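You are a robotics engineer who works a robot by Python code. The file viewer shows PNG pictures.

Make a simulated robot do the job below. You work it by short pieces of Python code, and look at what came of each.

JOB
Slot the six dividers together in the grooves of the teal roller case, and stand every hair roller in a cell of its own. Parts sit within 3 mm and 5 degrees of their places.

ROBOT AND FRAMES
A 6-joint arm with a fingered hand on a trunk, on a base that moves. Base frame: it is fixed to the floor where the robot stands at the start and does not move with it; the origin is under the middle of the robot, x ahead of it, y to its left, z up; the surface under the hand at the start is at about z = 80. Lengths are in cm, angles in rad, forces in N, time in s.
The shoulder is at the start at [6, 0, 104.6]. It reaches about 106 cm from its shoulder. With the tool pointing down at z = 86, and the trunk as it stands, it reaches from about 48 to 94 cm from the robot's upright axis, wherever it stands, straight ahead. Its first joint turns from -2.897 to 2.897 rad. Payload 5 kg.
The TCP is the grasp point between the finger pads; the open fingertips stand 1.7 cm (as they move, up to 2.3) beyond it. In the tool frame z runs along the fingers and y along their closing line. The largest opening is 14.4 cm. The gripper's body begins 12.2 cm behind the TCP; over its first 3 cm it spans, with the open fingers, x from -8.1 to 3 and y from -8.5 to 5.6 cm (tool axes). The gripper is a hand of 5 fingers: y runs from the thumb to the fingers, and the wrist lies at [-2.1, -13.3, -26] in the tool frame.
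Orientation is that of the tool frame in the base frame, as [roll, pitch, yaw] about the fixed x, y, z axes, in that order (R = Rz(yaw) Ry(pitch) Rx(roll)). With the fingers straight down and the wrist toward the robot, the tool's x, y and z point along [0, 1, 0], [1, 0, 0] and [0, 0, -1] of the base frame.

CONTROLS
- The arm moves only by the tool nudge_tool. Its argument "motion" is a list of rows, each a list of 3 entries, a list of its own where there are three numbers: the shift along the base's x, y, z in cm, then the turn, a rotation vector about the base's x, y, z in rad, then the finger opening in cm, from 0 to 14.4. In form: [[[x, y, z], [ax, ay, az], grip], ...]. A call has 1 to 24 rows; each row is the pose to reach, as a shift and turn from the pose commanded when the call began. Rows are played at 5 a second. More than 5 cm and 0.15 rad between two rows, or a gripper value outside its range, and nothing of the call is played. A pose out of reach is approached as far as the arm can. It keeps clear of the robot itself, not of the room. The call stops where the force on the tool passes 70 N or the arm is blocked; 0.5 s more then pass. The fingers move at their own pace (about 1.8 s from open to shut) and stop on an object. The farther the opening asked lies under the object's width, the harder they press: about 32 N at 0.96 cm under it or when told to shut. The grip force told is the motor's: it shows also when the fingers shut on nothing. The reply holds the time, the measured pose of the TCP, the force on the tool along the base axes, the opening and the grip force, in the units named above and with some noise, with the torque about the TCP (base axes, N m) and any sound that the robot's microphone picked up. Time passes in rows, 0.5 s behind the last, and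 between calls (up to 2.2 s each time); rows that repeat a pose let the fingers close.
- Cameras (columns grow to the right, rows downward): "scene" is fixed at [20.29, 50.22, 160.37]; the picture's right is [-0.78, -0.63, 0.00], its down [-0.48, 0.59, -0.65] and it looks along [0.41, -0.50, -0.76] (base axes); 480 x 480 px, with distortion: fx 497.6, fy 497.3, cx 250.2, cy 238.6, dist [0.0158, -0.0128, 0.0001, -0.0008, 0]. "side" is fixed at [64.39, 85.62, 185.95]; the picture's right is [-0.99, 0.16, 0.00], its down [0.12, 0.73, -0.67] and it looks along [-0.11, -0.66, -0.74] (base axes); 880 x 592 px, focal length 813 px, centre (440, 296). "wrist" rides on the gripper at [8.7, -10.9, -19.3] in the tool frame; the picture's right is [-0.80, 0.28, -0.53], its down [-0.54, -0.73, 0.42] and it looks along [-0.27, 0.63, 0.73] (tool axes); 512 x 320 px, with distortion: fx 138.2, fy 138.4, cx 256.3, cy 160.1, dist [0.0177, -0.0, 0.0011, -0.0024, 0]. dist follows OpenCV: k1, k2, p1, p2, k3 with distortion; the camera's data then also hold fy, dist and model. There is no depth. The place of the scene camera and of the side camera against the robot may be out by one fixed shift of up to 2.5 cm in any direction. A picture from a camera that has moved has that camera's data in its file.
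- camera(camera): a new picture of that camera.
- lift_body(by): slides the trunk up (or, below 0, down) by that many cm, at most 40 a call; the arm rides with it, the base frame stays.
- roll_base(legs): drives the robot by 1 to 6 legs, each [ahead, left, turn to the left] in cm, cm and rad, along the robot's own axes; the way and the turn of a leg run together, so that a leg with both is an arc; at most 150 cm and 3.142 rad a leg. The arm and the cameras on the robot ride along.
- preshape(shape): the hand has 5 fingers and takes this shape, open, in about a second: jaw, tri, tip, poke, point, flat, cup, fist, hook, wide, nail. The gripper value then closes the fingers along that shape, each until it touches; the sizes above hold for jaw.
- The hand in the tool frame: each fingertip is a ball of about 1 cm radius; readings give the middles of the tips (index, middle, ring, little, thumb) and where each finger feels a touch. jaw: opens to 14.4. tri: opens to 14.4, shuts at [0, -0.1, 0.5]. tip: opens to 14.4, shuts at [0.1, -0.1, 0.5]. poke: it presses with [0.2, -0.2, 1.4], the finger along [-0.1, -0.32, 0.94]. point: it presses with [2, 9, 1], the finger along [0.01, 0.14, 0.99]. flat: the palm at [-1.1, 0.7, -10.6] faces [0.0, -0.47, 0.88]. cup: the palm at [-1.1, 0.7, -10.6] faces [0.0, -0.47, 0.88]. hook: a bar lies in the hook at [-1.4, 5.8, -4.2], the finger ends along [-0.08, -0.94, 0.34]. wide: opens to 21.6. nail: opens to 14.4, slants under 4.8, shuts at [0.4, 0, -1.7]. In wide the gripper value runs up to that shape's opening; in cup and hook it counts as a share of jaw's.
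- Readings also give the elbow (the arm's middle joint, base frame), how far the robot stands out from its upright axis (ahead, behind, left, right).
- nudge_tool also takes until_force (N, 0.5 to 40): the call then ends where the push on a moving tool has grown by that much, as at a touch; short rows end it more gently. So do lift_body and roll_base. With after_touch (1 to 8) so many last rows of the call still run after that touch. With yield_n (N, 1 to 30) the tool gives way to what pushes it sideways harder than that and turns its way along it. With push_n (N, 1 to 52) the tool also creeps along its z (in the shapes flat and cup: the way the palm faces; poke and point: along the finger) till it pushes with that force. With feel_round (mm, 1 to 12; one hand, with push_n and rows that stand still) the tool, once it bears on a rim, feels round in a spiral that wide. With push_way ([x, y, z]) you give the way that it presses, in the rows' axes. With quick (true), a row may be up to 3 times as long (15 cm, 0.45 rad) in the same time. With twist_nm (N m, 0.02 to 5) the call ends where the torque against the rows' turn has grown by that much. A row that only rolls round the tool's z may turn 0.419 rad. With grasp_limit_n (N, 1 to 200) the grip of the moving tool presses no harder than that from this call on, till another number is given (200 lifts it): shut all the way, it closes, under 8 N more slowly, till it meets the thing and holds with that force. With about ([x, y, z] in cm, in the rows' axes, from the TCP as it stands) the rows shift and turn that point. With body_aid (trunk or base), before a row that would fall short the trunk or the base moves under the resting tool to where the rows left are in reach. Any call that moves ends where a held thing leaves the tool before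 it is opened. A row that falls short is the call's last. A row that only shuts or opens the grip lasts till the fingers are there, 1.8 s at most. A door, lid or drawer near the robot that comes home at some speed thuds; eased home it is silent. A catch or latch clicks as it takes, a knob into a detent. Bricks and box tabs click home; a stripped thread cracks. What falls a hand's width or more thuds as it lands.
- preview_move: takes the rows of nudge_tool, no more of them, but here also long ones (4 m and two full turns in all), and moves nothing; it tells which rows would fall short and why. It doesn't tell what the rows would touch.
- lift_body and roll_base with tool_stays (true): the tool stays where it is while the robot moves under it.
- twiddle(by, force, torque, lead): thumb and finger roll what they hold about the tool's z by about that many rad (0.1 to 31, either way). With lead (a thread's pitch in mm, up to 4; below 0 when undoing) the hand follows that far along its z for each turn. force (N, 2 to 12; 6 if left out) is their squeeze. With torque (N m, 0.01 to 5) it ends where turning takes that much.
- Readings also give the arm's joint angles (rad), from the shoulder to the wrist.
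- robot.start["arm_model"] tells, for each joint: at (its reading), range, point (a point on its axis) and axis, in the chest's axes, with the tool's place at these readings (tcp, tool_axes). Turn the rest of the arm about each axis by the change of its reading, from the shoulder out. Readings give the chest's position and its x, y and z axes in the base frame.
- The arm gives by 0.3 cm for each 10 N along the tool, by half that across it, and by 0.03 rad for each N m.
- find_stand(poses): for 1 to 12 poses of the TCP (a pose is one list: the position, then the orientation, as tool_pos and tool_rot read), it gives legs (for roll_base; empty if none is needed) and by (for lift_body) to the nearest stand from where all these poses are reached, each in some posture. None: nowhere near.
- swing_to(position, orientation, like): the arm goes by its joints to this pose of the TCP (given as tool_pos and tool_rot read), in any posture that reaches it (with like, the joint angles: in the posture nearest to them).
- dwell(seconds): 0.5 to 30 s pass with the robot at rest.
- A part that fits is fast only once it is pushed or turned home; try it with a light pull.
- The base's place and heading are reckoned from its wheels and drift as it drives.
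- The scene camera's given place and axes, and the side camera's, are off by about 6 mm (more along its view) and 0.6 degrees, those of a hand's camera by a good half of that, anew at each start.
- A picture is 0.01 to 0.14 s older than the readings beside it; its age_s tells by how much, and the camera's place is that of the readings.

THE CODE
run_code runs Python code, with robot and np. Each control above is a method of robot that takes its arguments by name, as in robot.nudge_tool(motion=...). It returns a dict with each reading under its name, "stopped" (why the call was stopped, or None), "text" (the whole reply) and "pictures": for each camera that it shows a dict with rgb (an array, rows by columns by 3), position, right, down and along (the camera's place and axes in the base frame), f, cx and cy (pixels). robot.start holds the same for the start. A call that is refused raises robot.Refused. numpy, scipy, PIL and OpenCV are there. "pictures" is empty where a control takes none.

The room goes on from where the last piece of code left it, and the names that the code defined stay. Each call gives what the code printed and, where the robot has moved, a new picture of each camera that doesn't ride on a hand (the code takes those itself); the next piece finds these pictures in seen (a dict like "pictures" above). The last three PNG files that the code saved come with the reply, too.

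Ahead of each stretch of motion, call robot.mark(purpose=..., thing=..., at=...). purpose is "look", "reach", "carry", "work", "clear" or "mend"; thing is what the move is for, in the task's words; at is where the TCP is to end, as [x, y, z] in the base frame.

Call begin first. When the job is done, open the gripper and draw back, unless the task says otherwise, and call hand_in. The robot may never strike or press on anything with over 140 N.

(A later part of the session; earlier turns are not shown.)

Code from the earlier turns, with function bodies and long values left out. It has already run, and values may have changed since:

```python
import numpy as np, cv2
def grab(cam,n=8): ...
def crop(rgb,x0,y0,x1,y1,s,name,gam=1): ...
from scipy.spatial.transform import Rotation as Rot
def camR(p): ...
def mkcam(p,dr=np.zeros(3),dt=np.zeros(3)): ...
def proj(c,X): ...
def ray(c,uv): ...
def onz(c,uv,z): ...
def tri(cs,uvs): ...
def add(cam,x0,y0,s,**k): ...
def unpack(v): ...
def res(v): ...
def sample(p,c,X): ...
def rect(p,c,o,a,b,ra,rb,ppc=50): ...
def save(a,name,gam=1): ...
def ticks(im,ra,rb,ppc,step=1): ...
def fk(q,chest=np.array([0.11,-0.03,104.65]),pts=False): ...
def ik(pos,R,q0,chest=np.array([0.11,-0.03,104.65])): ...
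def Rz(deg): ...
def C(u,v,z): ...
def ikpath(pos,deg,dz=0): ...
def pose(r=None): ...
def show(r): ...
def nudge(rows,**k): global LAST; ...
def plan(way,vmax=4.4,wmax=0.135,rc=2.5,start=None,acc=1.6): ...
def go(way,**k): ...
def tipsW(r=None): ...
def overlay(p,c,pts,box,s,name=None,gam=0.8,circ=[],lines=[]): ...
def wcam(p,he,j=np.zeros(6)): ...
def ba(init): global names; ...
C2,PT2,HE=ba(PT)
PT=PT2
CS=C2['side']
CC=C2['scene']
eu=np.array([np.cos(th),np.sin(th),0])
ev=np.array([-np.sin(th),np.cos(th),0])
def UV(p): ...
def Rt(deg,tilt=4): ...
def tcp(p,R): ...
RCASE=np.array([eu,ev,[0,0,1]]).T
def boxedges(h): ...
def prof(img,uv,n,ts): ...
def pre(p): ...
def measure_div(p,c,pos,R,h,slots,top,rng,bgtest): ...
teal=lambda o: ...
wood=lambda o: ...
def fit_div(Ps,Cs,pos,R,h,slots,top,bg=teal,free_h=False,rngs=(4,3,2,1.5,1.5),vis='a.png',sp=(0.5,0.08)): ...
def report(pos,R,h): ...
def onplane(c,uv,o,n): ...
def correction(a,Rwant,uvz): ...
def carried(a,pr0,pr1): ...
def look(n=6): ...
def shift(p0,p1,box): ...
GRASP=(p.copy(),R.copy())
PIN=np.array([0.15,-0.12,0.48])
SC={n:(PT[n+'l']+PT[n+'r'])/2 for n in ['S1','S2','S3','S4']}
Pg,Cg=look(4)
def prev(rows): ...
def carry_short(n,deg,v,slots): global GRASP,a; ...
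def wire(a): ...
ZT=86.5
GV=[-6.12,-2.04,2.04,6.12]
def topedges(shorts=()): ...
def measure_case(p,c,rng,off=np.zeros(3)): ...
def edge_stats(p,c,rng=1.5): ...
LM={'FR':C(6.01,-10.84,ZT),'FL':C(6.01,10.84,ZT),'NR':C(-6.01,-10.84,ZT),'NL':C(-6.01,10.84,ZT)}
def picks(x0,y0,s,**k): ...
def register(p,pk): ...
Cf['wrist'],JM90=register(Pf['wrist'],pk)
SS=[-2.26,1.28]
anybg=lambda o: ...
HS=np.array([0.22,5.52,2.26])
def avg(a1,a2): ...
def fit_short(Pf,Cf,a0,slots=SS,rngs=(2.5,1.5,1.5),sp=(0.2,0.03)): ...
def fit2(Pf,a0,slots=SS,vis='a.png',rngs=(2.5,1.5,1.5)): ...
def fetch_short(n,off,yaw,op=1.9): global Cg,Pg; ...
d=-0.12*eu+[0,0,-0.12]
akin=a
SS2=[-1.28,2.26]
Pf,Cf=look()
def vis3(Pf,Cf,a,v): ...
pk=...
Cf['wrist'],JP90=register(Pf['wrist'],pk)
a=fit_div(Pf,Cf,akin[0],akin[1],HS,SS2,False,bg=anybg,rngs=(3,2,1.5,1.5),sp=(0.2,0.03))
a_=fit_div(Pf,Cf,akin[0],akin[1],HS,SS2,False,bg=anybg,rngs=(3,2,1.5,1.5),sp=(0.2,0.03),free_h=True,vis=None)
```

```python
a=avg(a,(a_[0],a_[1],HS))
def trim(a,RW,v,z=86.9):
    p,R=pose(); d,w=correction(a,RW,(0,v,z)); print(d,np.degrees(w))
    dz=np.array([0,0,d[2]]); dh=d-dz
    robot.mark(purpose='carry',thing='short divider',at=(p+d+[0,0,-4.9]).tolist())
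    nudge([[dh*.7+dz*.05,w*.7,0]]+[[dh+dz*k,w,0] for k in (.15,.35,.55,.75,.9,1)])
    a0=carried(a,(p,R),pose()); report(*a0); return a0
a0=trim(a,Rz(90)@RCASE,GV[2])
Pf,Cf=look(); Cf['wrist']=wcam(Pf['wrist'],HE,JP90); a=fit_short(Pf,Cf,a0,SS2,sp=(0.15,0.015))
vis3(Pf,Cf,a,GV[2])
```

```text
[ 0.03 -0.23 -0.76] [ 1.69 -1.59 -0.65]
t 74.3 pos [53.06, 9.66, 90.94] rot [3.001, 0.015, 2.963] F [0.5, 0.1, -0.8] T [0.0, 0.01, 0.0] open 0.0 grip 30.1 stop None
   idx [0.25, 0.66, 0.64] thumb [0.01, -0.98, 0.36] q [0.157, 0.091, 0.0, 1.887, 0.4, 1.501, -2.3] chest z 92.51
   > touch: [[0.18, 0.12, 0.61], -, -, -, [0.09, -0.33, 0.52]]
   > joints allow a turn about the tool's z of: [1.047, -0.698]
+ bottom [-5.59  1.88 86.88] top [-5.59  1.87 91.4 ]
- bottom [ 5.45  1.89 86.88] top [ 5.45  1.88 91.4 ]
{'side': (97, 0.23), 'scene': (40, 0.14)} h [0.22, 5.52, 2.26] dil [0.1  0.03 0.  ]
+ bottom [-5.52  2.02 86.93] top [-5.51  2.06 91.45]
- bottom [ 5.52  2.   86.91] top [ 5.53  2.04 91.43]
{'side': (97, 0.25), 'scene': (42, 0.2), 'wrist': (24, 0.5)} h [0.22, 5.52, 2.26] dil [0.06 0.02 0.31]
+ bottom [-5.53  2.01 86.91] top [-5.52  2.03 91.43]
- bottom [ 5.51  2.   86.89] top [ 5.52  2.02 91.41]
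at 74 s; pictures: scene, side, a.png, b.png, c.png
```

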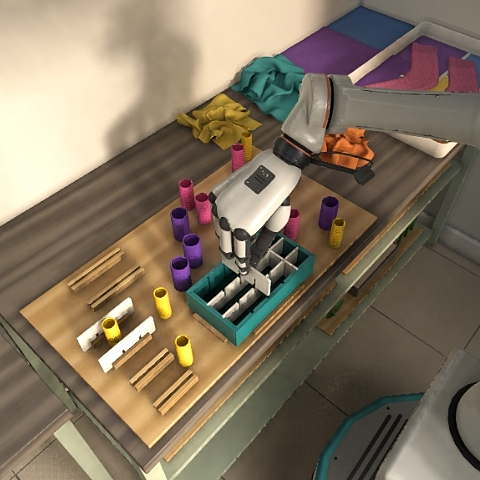

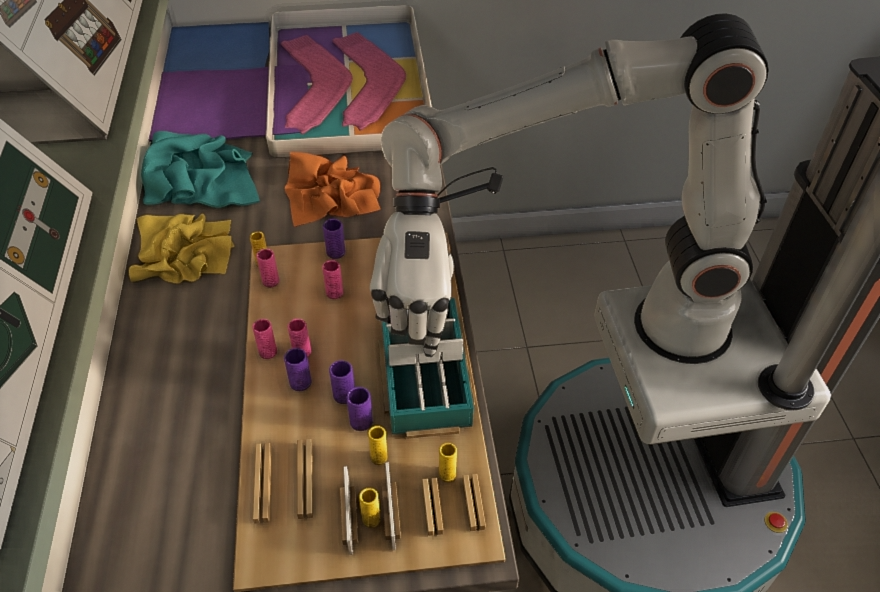

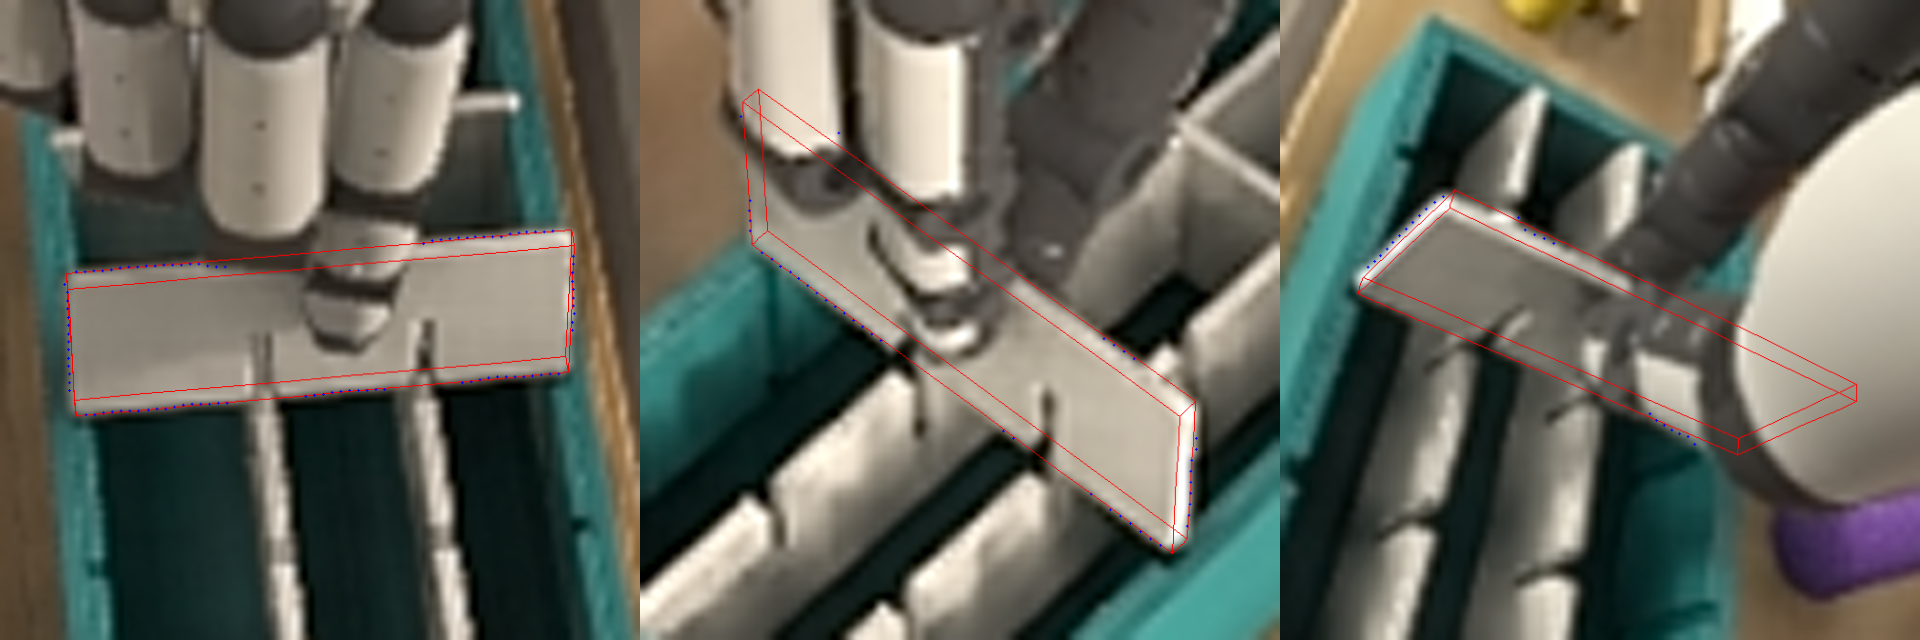

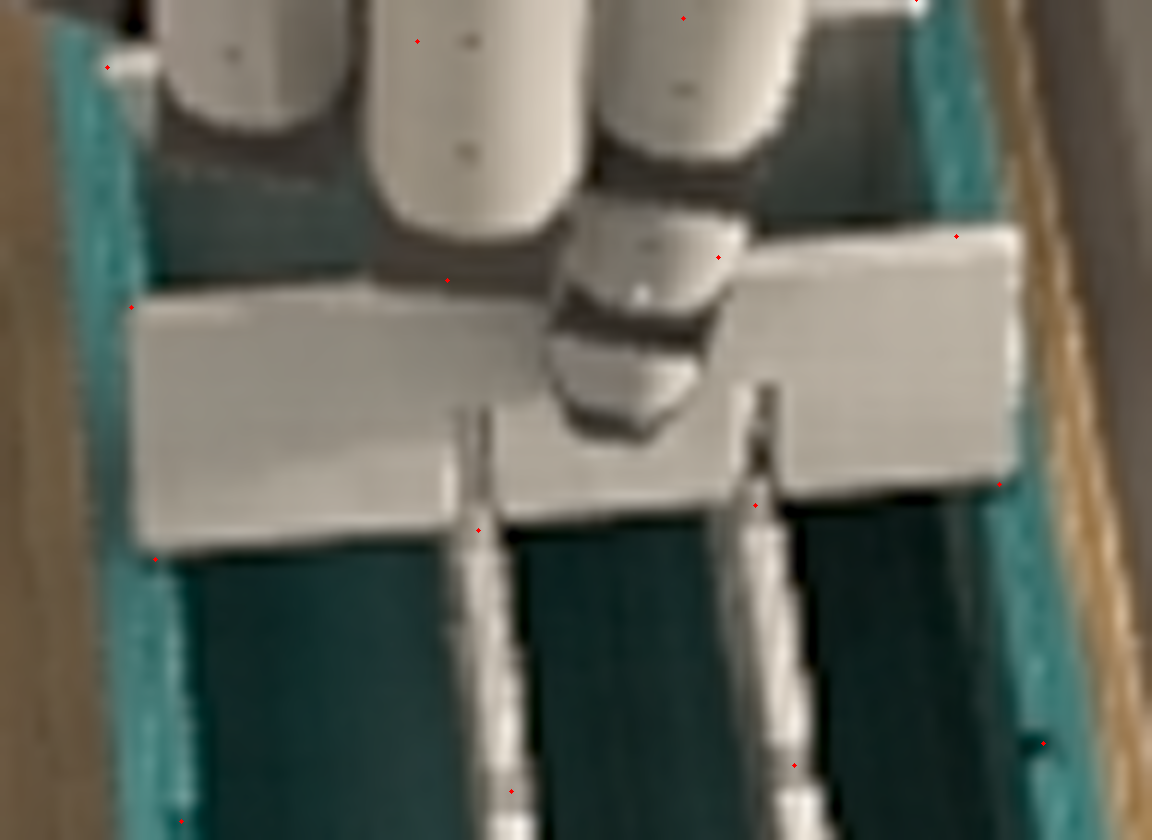

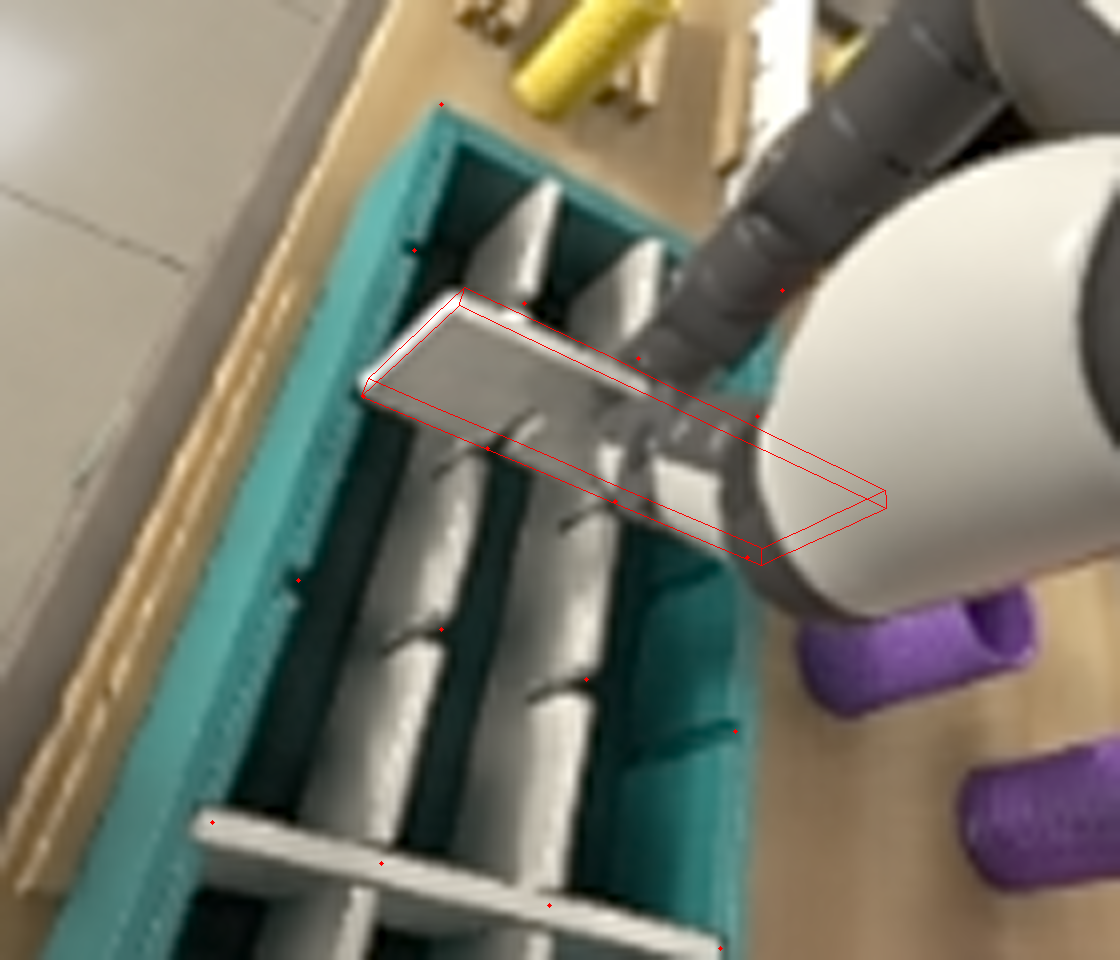

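```python
def enter(a,slots,J=None):
    global Pf,Cf
    p,R=pose()
    r=nudge([[[0,0,-z],[0,0,0],0] for z in np.arange(0.15,1.36,0.15)],until_force=4)
    a0=carried(a,(p,R),pose()); report(*a0)
    Pf,Cf=look(4); a=fit2(Pf,a0,slots)
    dz=abs(a[1][2,1])*2*HS[1]
    return a,(r['stopped'] is None and dz<0.55)
def home(zseat):
    global Pf,Cf
    p,R=pose(); D=p[2]-zseat
    zs=list(np.linspace(0.35,D-0.2,int(np.ceil((D-0.55)/0.35))+1))+[D+k for k in (0,.2,.4,.6,.8)]
    nudge([[[0,0,-z],[0,0,0],0] for z in zs],until_force=5)
    Pf,Cf=look(3)
    overlay(Pf['side'],CS,[],(370,300,480,420),8,'b.png',gam=.7)
    overlay(Pf['wrist'],Cf['wrist'],[],(170,130,310,260),7,'c.png',gam=.7)
a,ok=enter(a,SS2); print(ok)
if ok: home(GRASP[0][2]+0.7)
```

```text
t 76.6 pos [53.1, 9.79, 89.71] rot [3.001, 0.015, 2.963] F [0.5, 0.6, -0.4] T [-0.04, 0.01, -0.01] open 0.0 grip 29.7 stop None
   idx [0.25, 0.66, 0.64] thumb [0.01, -0.98, 0.36] q [0.157, 0.101, 0.0, 1.906, 0.417, 1.475, -2.316] chest z 92.51
   > touch: [[0.21, 0.05, 0.57], -, -, -, [0.15, -0.29, 0.52]]
   > joints allow a turn about the tool's z of: [1.047, -0.698]
+ bottom [-5.49  2.14 85.69] top [-5.48  2.17 90.21]
- bottom [ 5.55  2.13 85.67] top [ 5.56  2.16 90.19]
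{'side': (81, 0.22), 'scene': (43, 0.24)} h [0.22, 5.52, 2.26] dil [0.1  0.04 0.  ]
+ bottom [-5.54  2.09 85.65] top [-5.57  2.12 90.17]
- bottom [ 5.5   2.08 85.72] top [ 5.47  2.11 90.24]
True
t 79.7 pos [53.25, 9.64, 86.2] rot [3.001, 0.015, 2.963] F [-0.2, 2.0, 0.4] T [0.04, -0.02, 0.0] open 0.0 grip 29.8 stop stopped in row 13: the force on the tool changed by as much as was asked; the commanded pose now lies on the row's line, as far along as the tool got
   idx [0.25, 0.66, 0.64] thumb [0.01, -0.98, 0.36] q [0.157, 0.14, 0.0, 1.95, 0.466, 1.405, -2.356] chest z 92.51
   > touch: [[0.17, 0.11, 0.58], -, -, -, [0.11, -0.31, 0.52]]
   > joints allow a turn about the tool's z of: [1.047, -0.698]
   > stopped in row 13: the force on the tool changed by as much as was asked; the commanded pose now lies on the row's line, as far along as the tool got
at 80 s; pictures: scene, side, a.png, b.png, c.png
```

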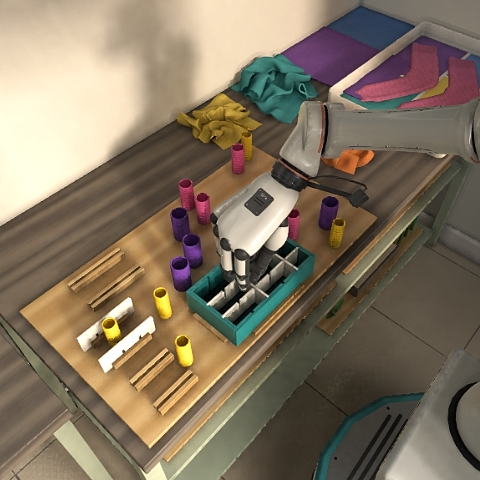

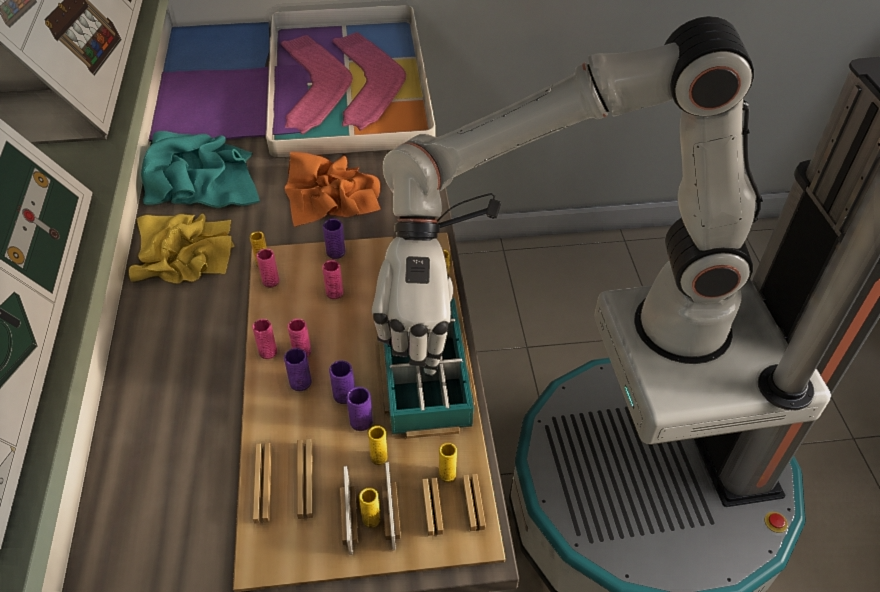

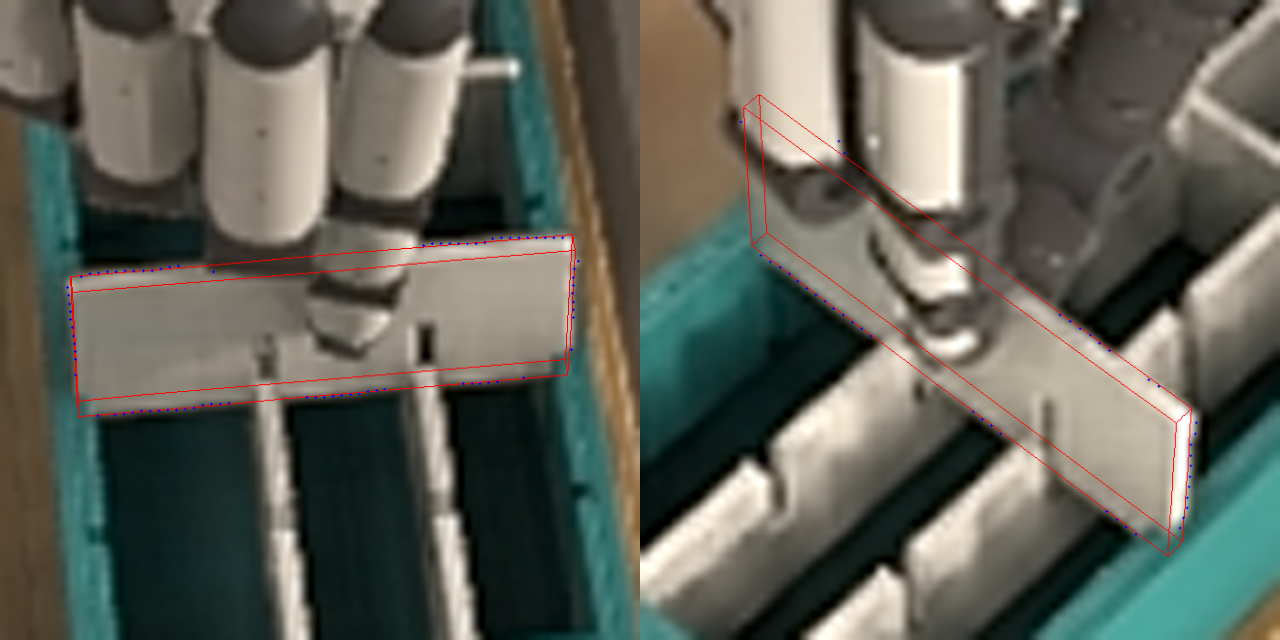

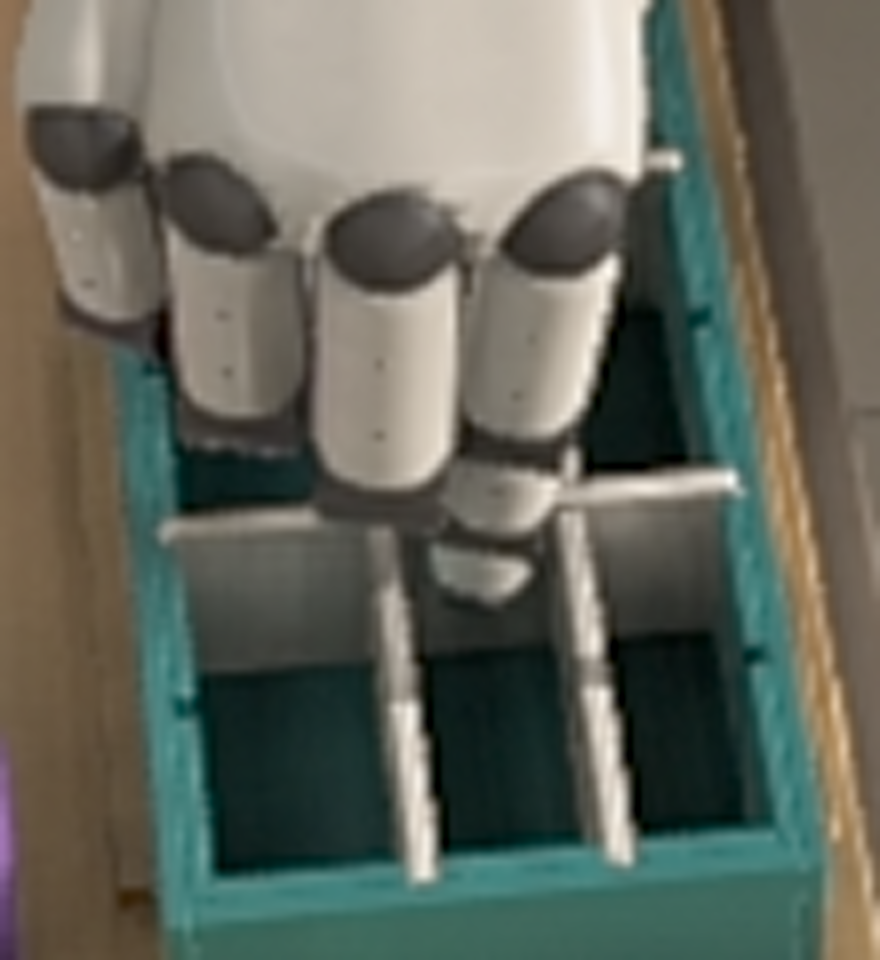

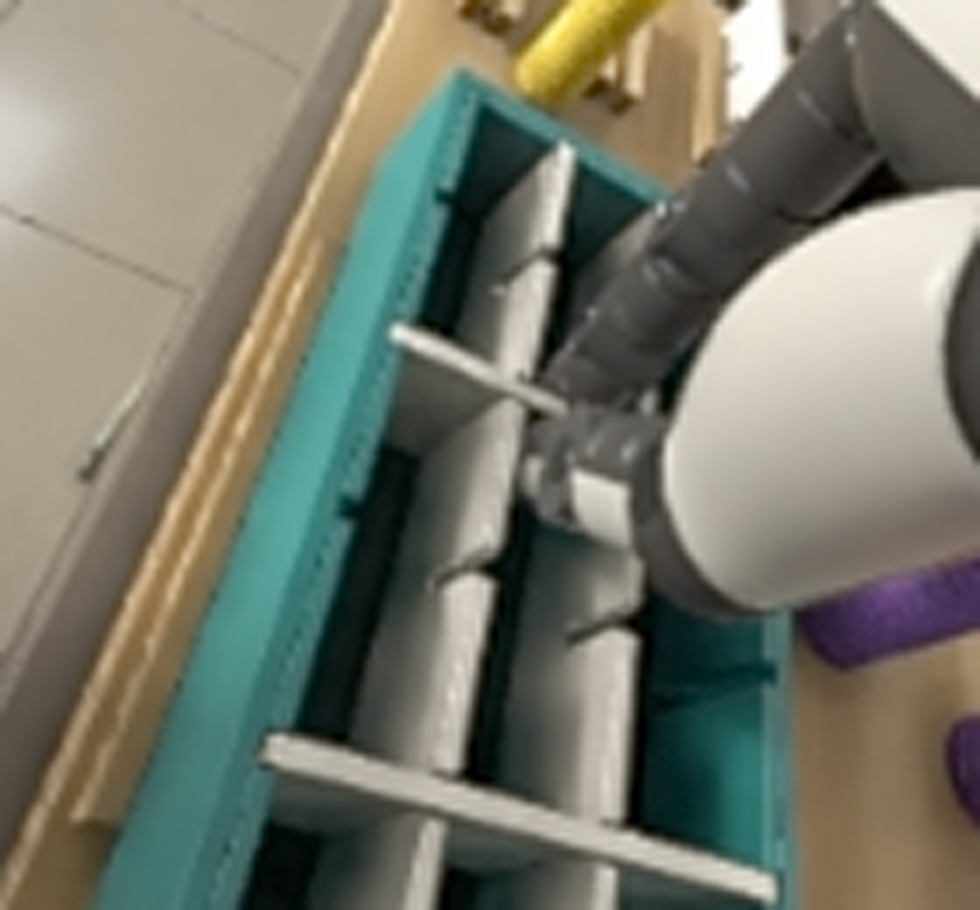

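```python
fetch_short('S3',3.55,-2,op=1.7)
_=overlay(Pg['scene'],CC,[],(175,205,335,355),6,'c.png')
```

```text
t 81.2 pos [53.25, 9.61, 86.2] rot [3.001, 0.015, 2.963] F [0.4, 0.0, -0.2] T [-0.04, -0.03, 0.0] open 1.11 grip 0.0 stop None
   idx [0.12, 1.49, 0.63] thumb [-0.03, -1.6, 0.39] q [0.157, 0.14, 0.0, 1.95, 0.466, 1.407, -2.358] chest z 92.51
   > joints allow a turn about the tool's z of: [1.047, -0.698]
[61.82 34.35 85.44]
every row is in reach
t 85.6 pos [61.58, 34.55, 85.38] rot [3.041, 0.002, 1.492] F [0.4, 0.2, 0.9] T [0.0, -0.01, 0.02] open 1.75 grip 0.0 stop None
   idx [0.0, 1.73, 0.46] thumb [0.01, -2.01, 0.38] q [-0.703, 0.284, 0.0, 1.766, -1.054, 0.812, 1.126] chest z 92.71
   > joints allow a turn about the tool's z of: [1.745, -0.349]
[ 8.8  26.99 85.1 ] [ 5.07 27.13 84.8 ] [ 7.22 27.02 84.95]
at 86 s; pictures: scene, side, a.png, b.png, c.png
```

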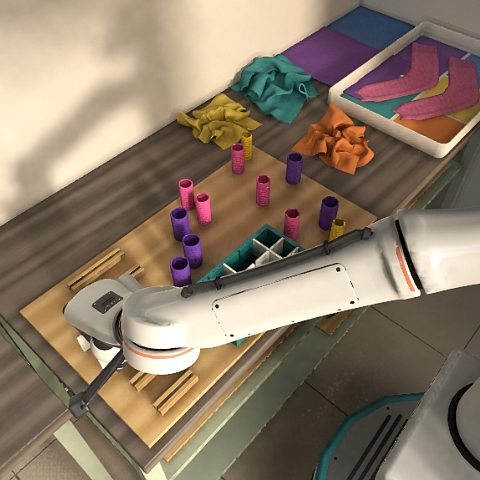

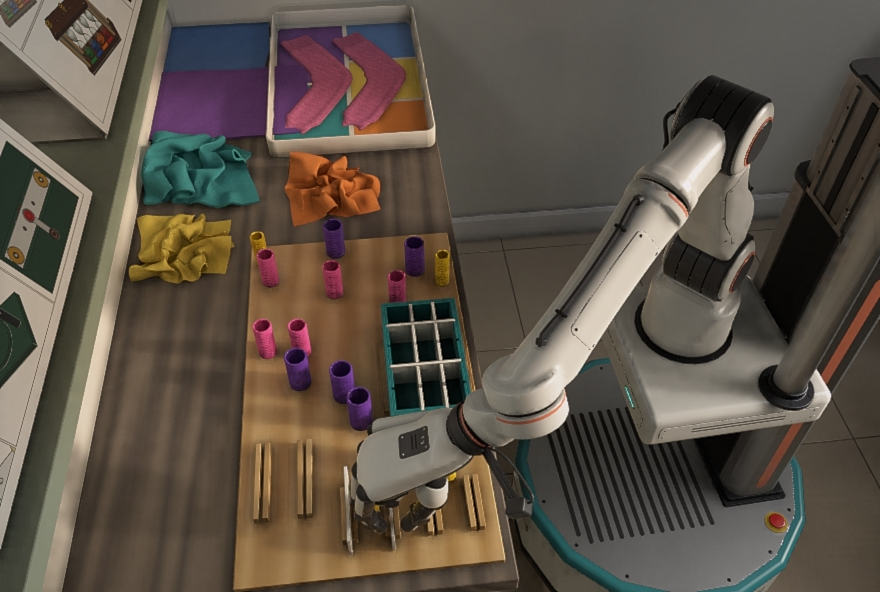

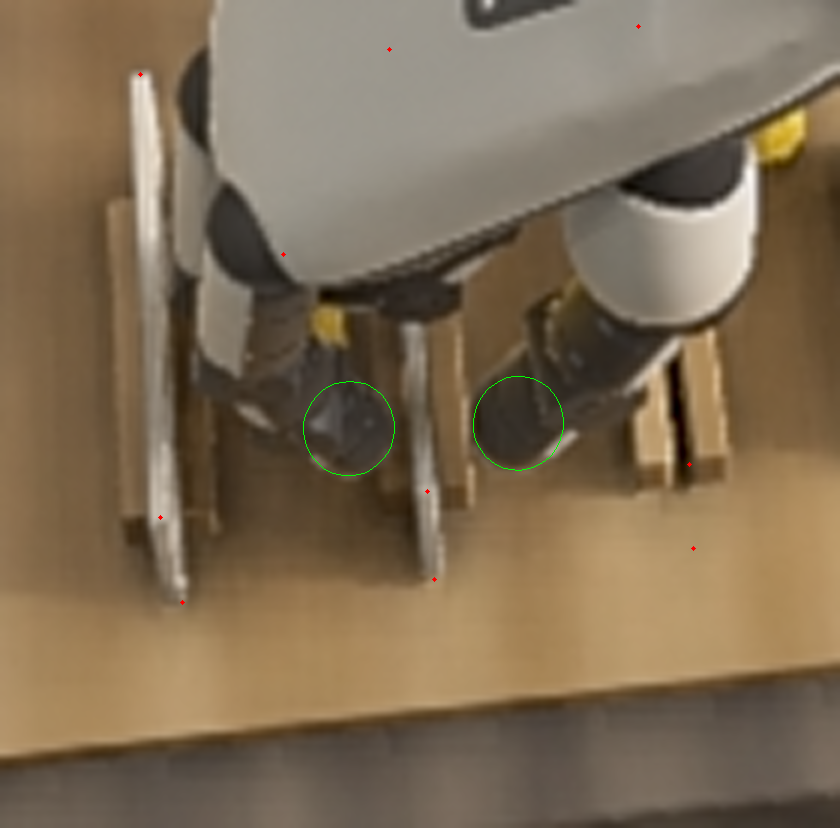

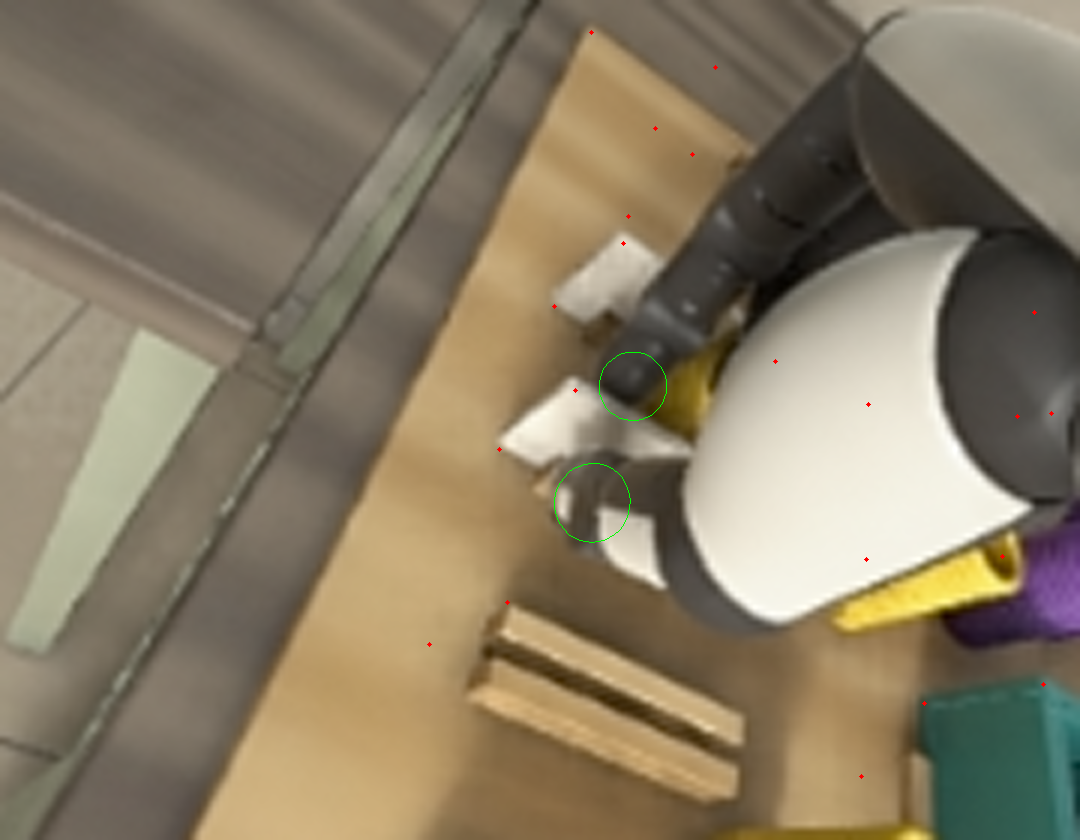

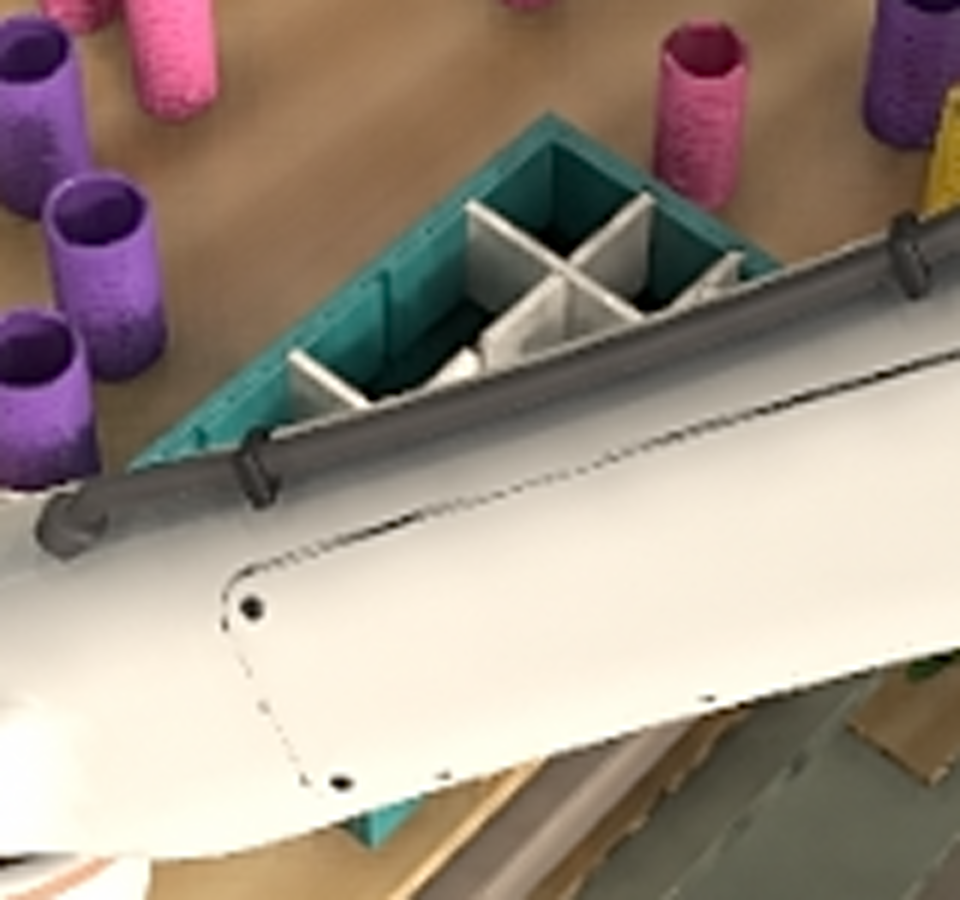

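```python
d=0.22*eu
nudge([[d,[0,0,0],1.7],[d,[0,0,0],0]],grasp_limit_n=30)
def carry_short(n,deg,v,dyaw=0):
    global GRASP,a
    p,R=pose(); GRASP=(p.copy(),R.copy()); pin=p+R@PIN
    b=np.r_[SC[n][:2],81.15]; b=pin+Rz(dyaw)@(b-pin); a=(b+[0,0,HS[2]],Rz(dyaw)@RCASE,HS)
    t=C(0,v,87.6)+Rz(deg-dyaw)@(p-b); Rn=Rz(deg-dyaw)@R
    rows=plan([(p+[0,0,7.5],None,0),(p+[0,0,9.8],None,0),(np.r_[t[:2],95],Rn,0),(t,None,0)],vmax=4,acc=1.0,rc=1.2)
    print(len(rows))
    if not prev(rows): return
    robot.mark(purpose='carry',thing='short divider',at=t.tolist())
    nudge(rows)
    a=carried(a,GRASP,pose()); report(*a)
carry_short('S3',-90,GV[1],dyaw=4.5)
akin=a
Pf,Cf=look(); Cf['wrist']=wcam(Pf['wrist'],HE,JM90)
a=fit_div(Pf,{'side':CS,'scene':CC},akin[0],akin[1],HS,SS,False,bg=anybg,rngs=(4,3,2,1.5,1.5),sp=(0.25,0.05)); report(*a)
vis3(Pf,Cf,a,GV[1])
```

```text
t 87.3 pos [61.85, 34.35, 85.43] rot [3.043, 0.002, 1.492] F [-0.3, -0.1, 0.1] T [-0.01, 0.04, -0.03] open 0.23 grip 30.0 stop None
   idx [0.13, 0.89, 0.51] thumb [-0.03, -0.9, 0.25] q [-0.7, 0.286, 0.0, 1.761, -1.051, 0.812, 1.119] chest z 92.71
   > touch: [[0.24, 0.15, 0.38], -, -, -, [0.08, -0.12, 0.38]]
   > joints allow a turn about the tool's z of: [1.745, -0.349]
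19
every row is in reach
t 91.6 pos [56.76, 5.48, 91.8] rot [3.038, 0.007, -0.153] F [-1.0, -0.3, -0.4] T [0.0, -0.03, 0.01] open 0.22 grip 29.7 stop None
   idx [0.13, 0.89, 0.51] thumb [-0.03, -0.9, 0.25] q [-0.396, 0.328, 0.0, 1.543, -1.337, 2.098, 1.459] chest z 92.71
   > touch: [[0.17, 0.2, 0.38], -, -, -, [0.16, -0.11, 0.39]]
   > joints allow a turn about the tool's z of: [0.873, -3.84]
+ bottom [ 5.53 -2.12 87.51] top [ 5.56 -2.1  92.03]
- bottom [-5.51 -2.17 87.57] top [-5.48 -2.15 92.09]
{'side': (70, 0.18), 'scene': (44, 0.32)} h [0.22, 5.52, 2.26] dil [ 0.34 -0.    0.  ]
+ bottom [ 5.37 -2.01 88.13] top [ 5.32 -2.39 92.63]
- bottom [-5.67 -1.68 88.04] top [-5.72 -2.06 92.55]
at 92 s; pictures: scene, side, a.png, b.png, c.png
```

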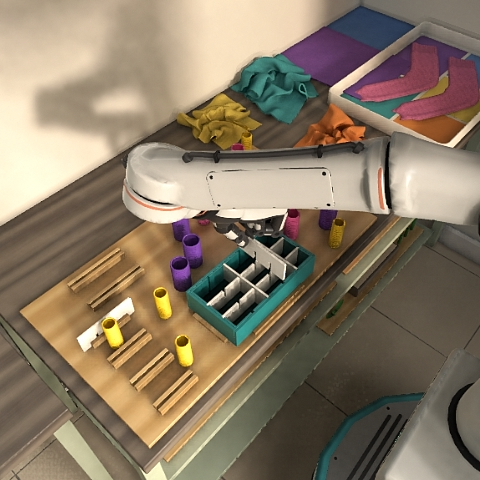

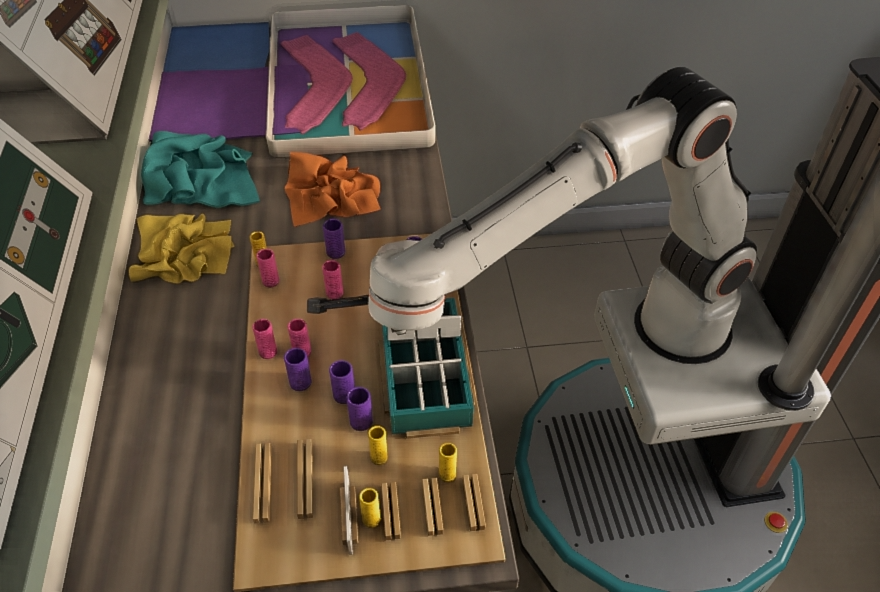

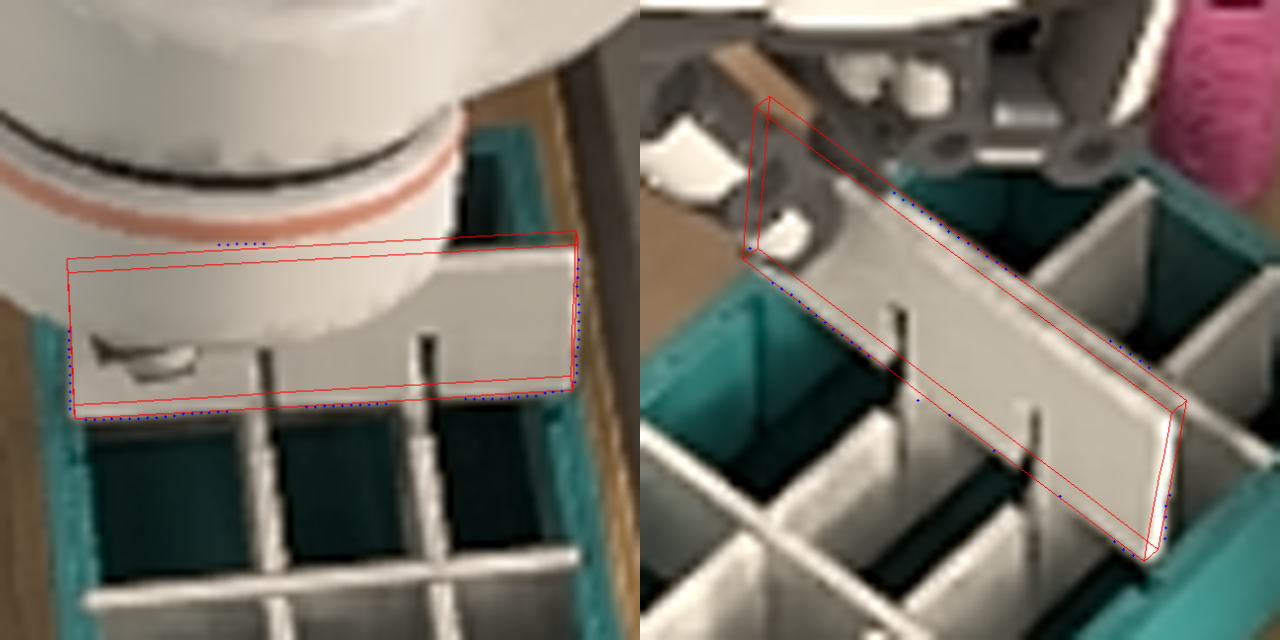

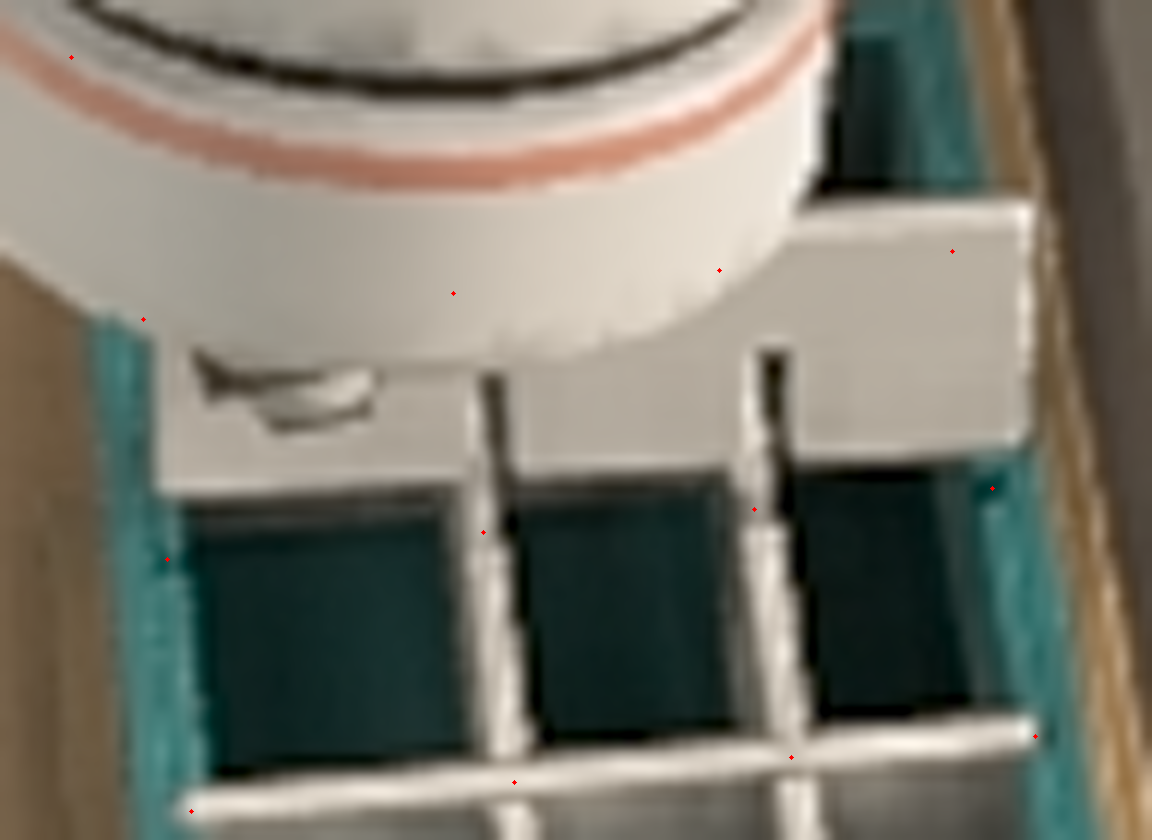

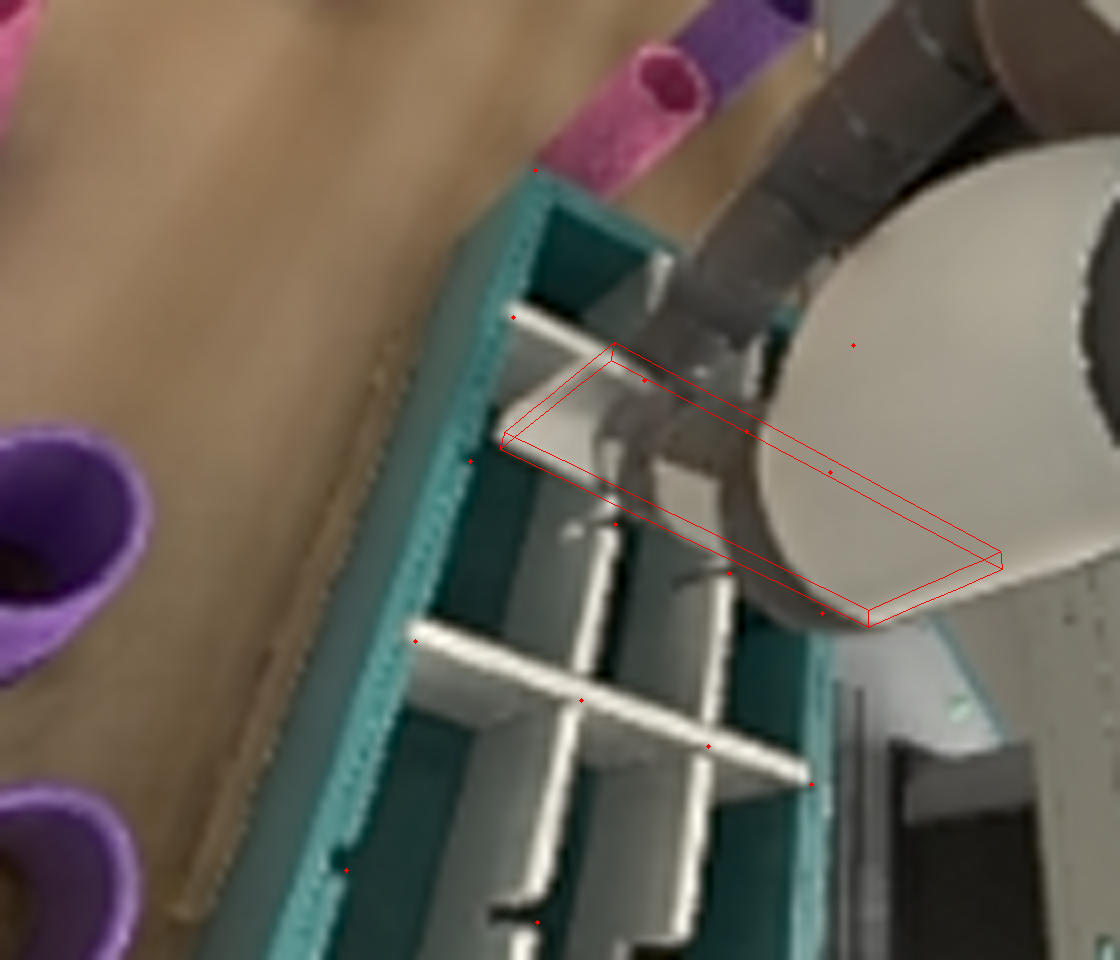

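```python
_md=measure_div
KEEP={}
def measure_div(p,c,*a_,**k):
    out=_md(p,c,*a_,**k); nm='side' if c is CS else 'scene' if c is CC else 'wrist'
    f=KEEP.get(nm); return [q for q in out if f is None or f(q[0],q[3])]
KEEP={'side':lambda x,ax: not(ax==1 and x[2]>0 and x[1]>-0.55),'scene':lambda x,ax: not(ax==1 and x[2]>0) and not(ax==2 and x[1]>0)}
for k,c in (('side',CS),('scene',CC)): edge_stats(Pf[k],c)
def topline(p,c,u0,u1,v,along='u'):
    """centre of the white top face across a seated divider"""
    o=[]
    for u in np.linspace(u0,u1,8):
        ts=np.arange(-0.8,0.8,0.02); X=np.array([C(u,v+t,ZT) if along=='u' else C(v+t,u,ZT) for t in ts])
        s=sample(p,c,X[None])[0,:,0]; m=s.max(); lo=max(s[:8].mean(),s[-8:].mean()); w=(s-(lo+m)/2).clip(0); o.append((ts*w).sum()/w.sum())
    return v+np.median(o)
for k,c in (('side',CS),('scene',CC)): print(k,topline(Pf[k],c,2,4.7,GV[2]),topline(Pf[k],c,-4.7,-3,GV[2]))
a=fit_div(Pf,{'side':CS,'scene':CC},akin[0],akin[1],HS,SS,False,bg=anybg,rngs=(3,2,1.5,1.5),sp=(0.2,0.04)); report(*a)
m=proj(CC,a[0]).astype(int); _=overlay(Pf['scene'],CC,[],(m[0]-30,m[1]-30,m[0]+30,m[1]+30),16,'b.png',gam=1)
```

```text
{('out', 'u'): (46, -6.044), ('out', 'v'): (3, -10.817), ('in', 'u'): (22, 5.144), ('in', 'v'): (19, 9.989)}
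{('out', 'u'): (32, 6.027), ('out', 'v'): (18, -10.839), ('in', 'u'): (35, -5.212), ('in', 'v'): (17, 10.058)}
side 2.008292445101702 1.993751001862447
scene 2.0454781325016405 2.0527881235121477
{'side': (74, 0.18), 'scene': (23, 0.19)} h [0.22, 5.52, 2.26] dil [0.22 0.14 0.  ]
+ bottom [ 5.35 -2.19 87.9 ] top [ 5.35 -2.08 92.42]
- bottom [-5.68 -1.77 87.9 ] top [-5.68 -1.66 92.42]
at 92 s; pictures: a.png, b.png
```

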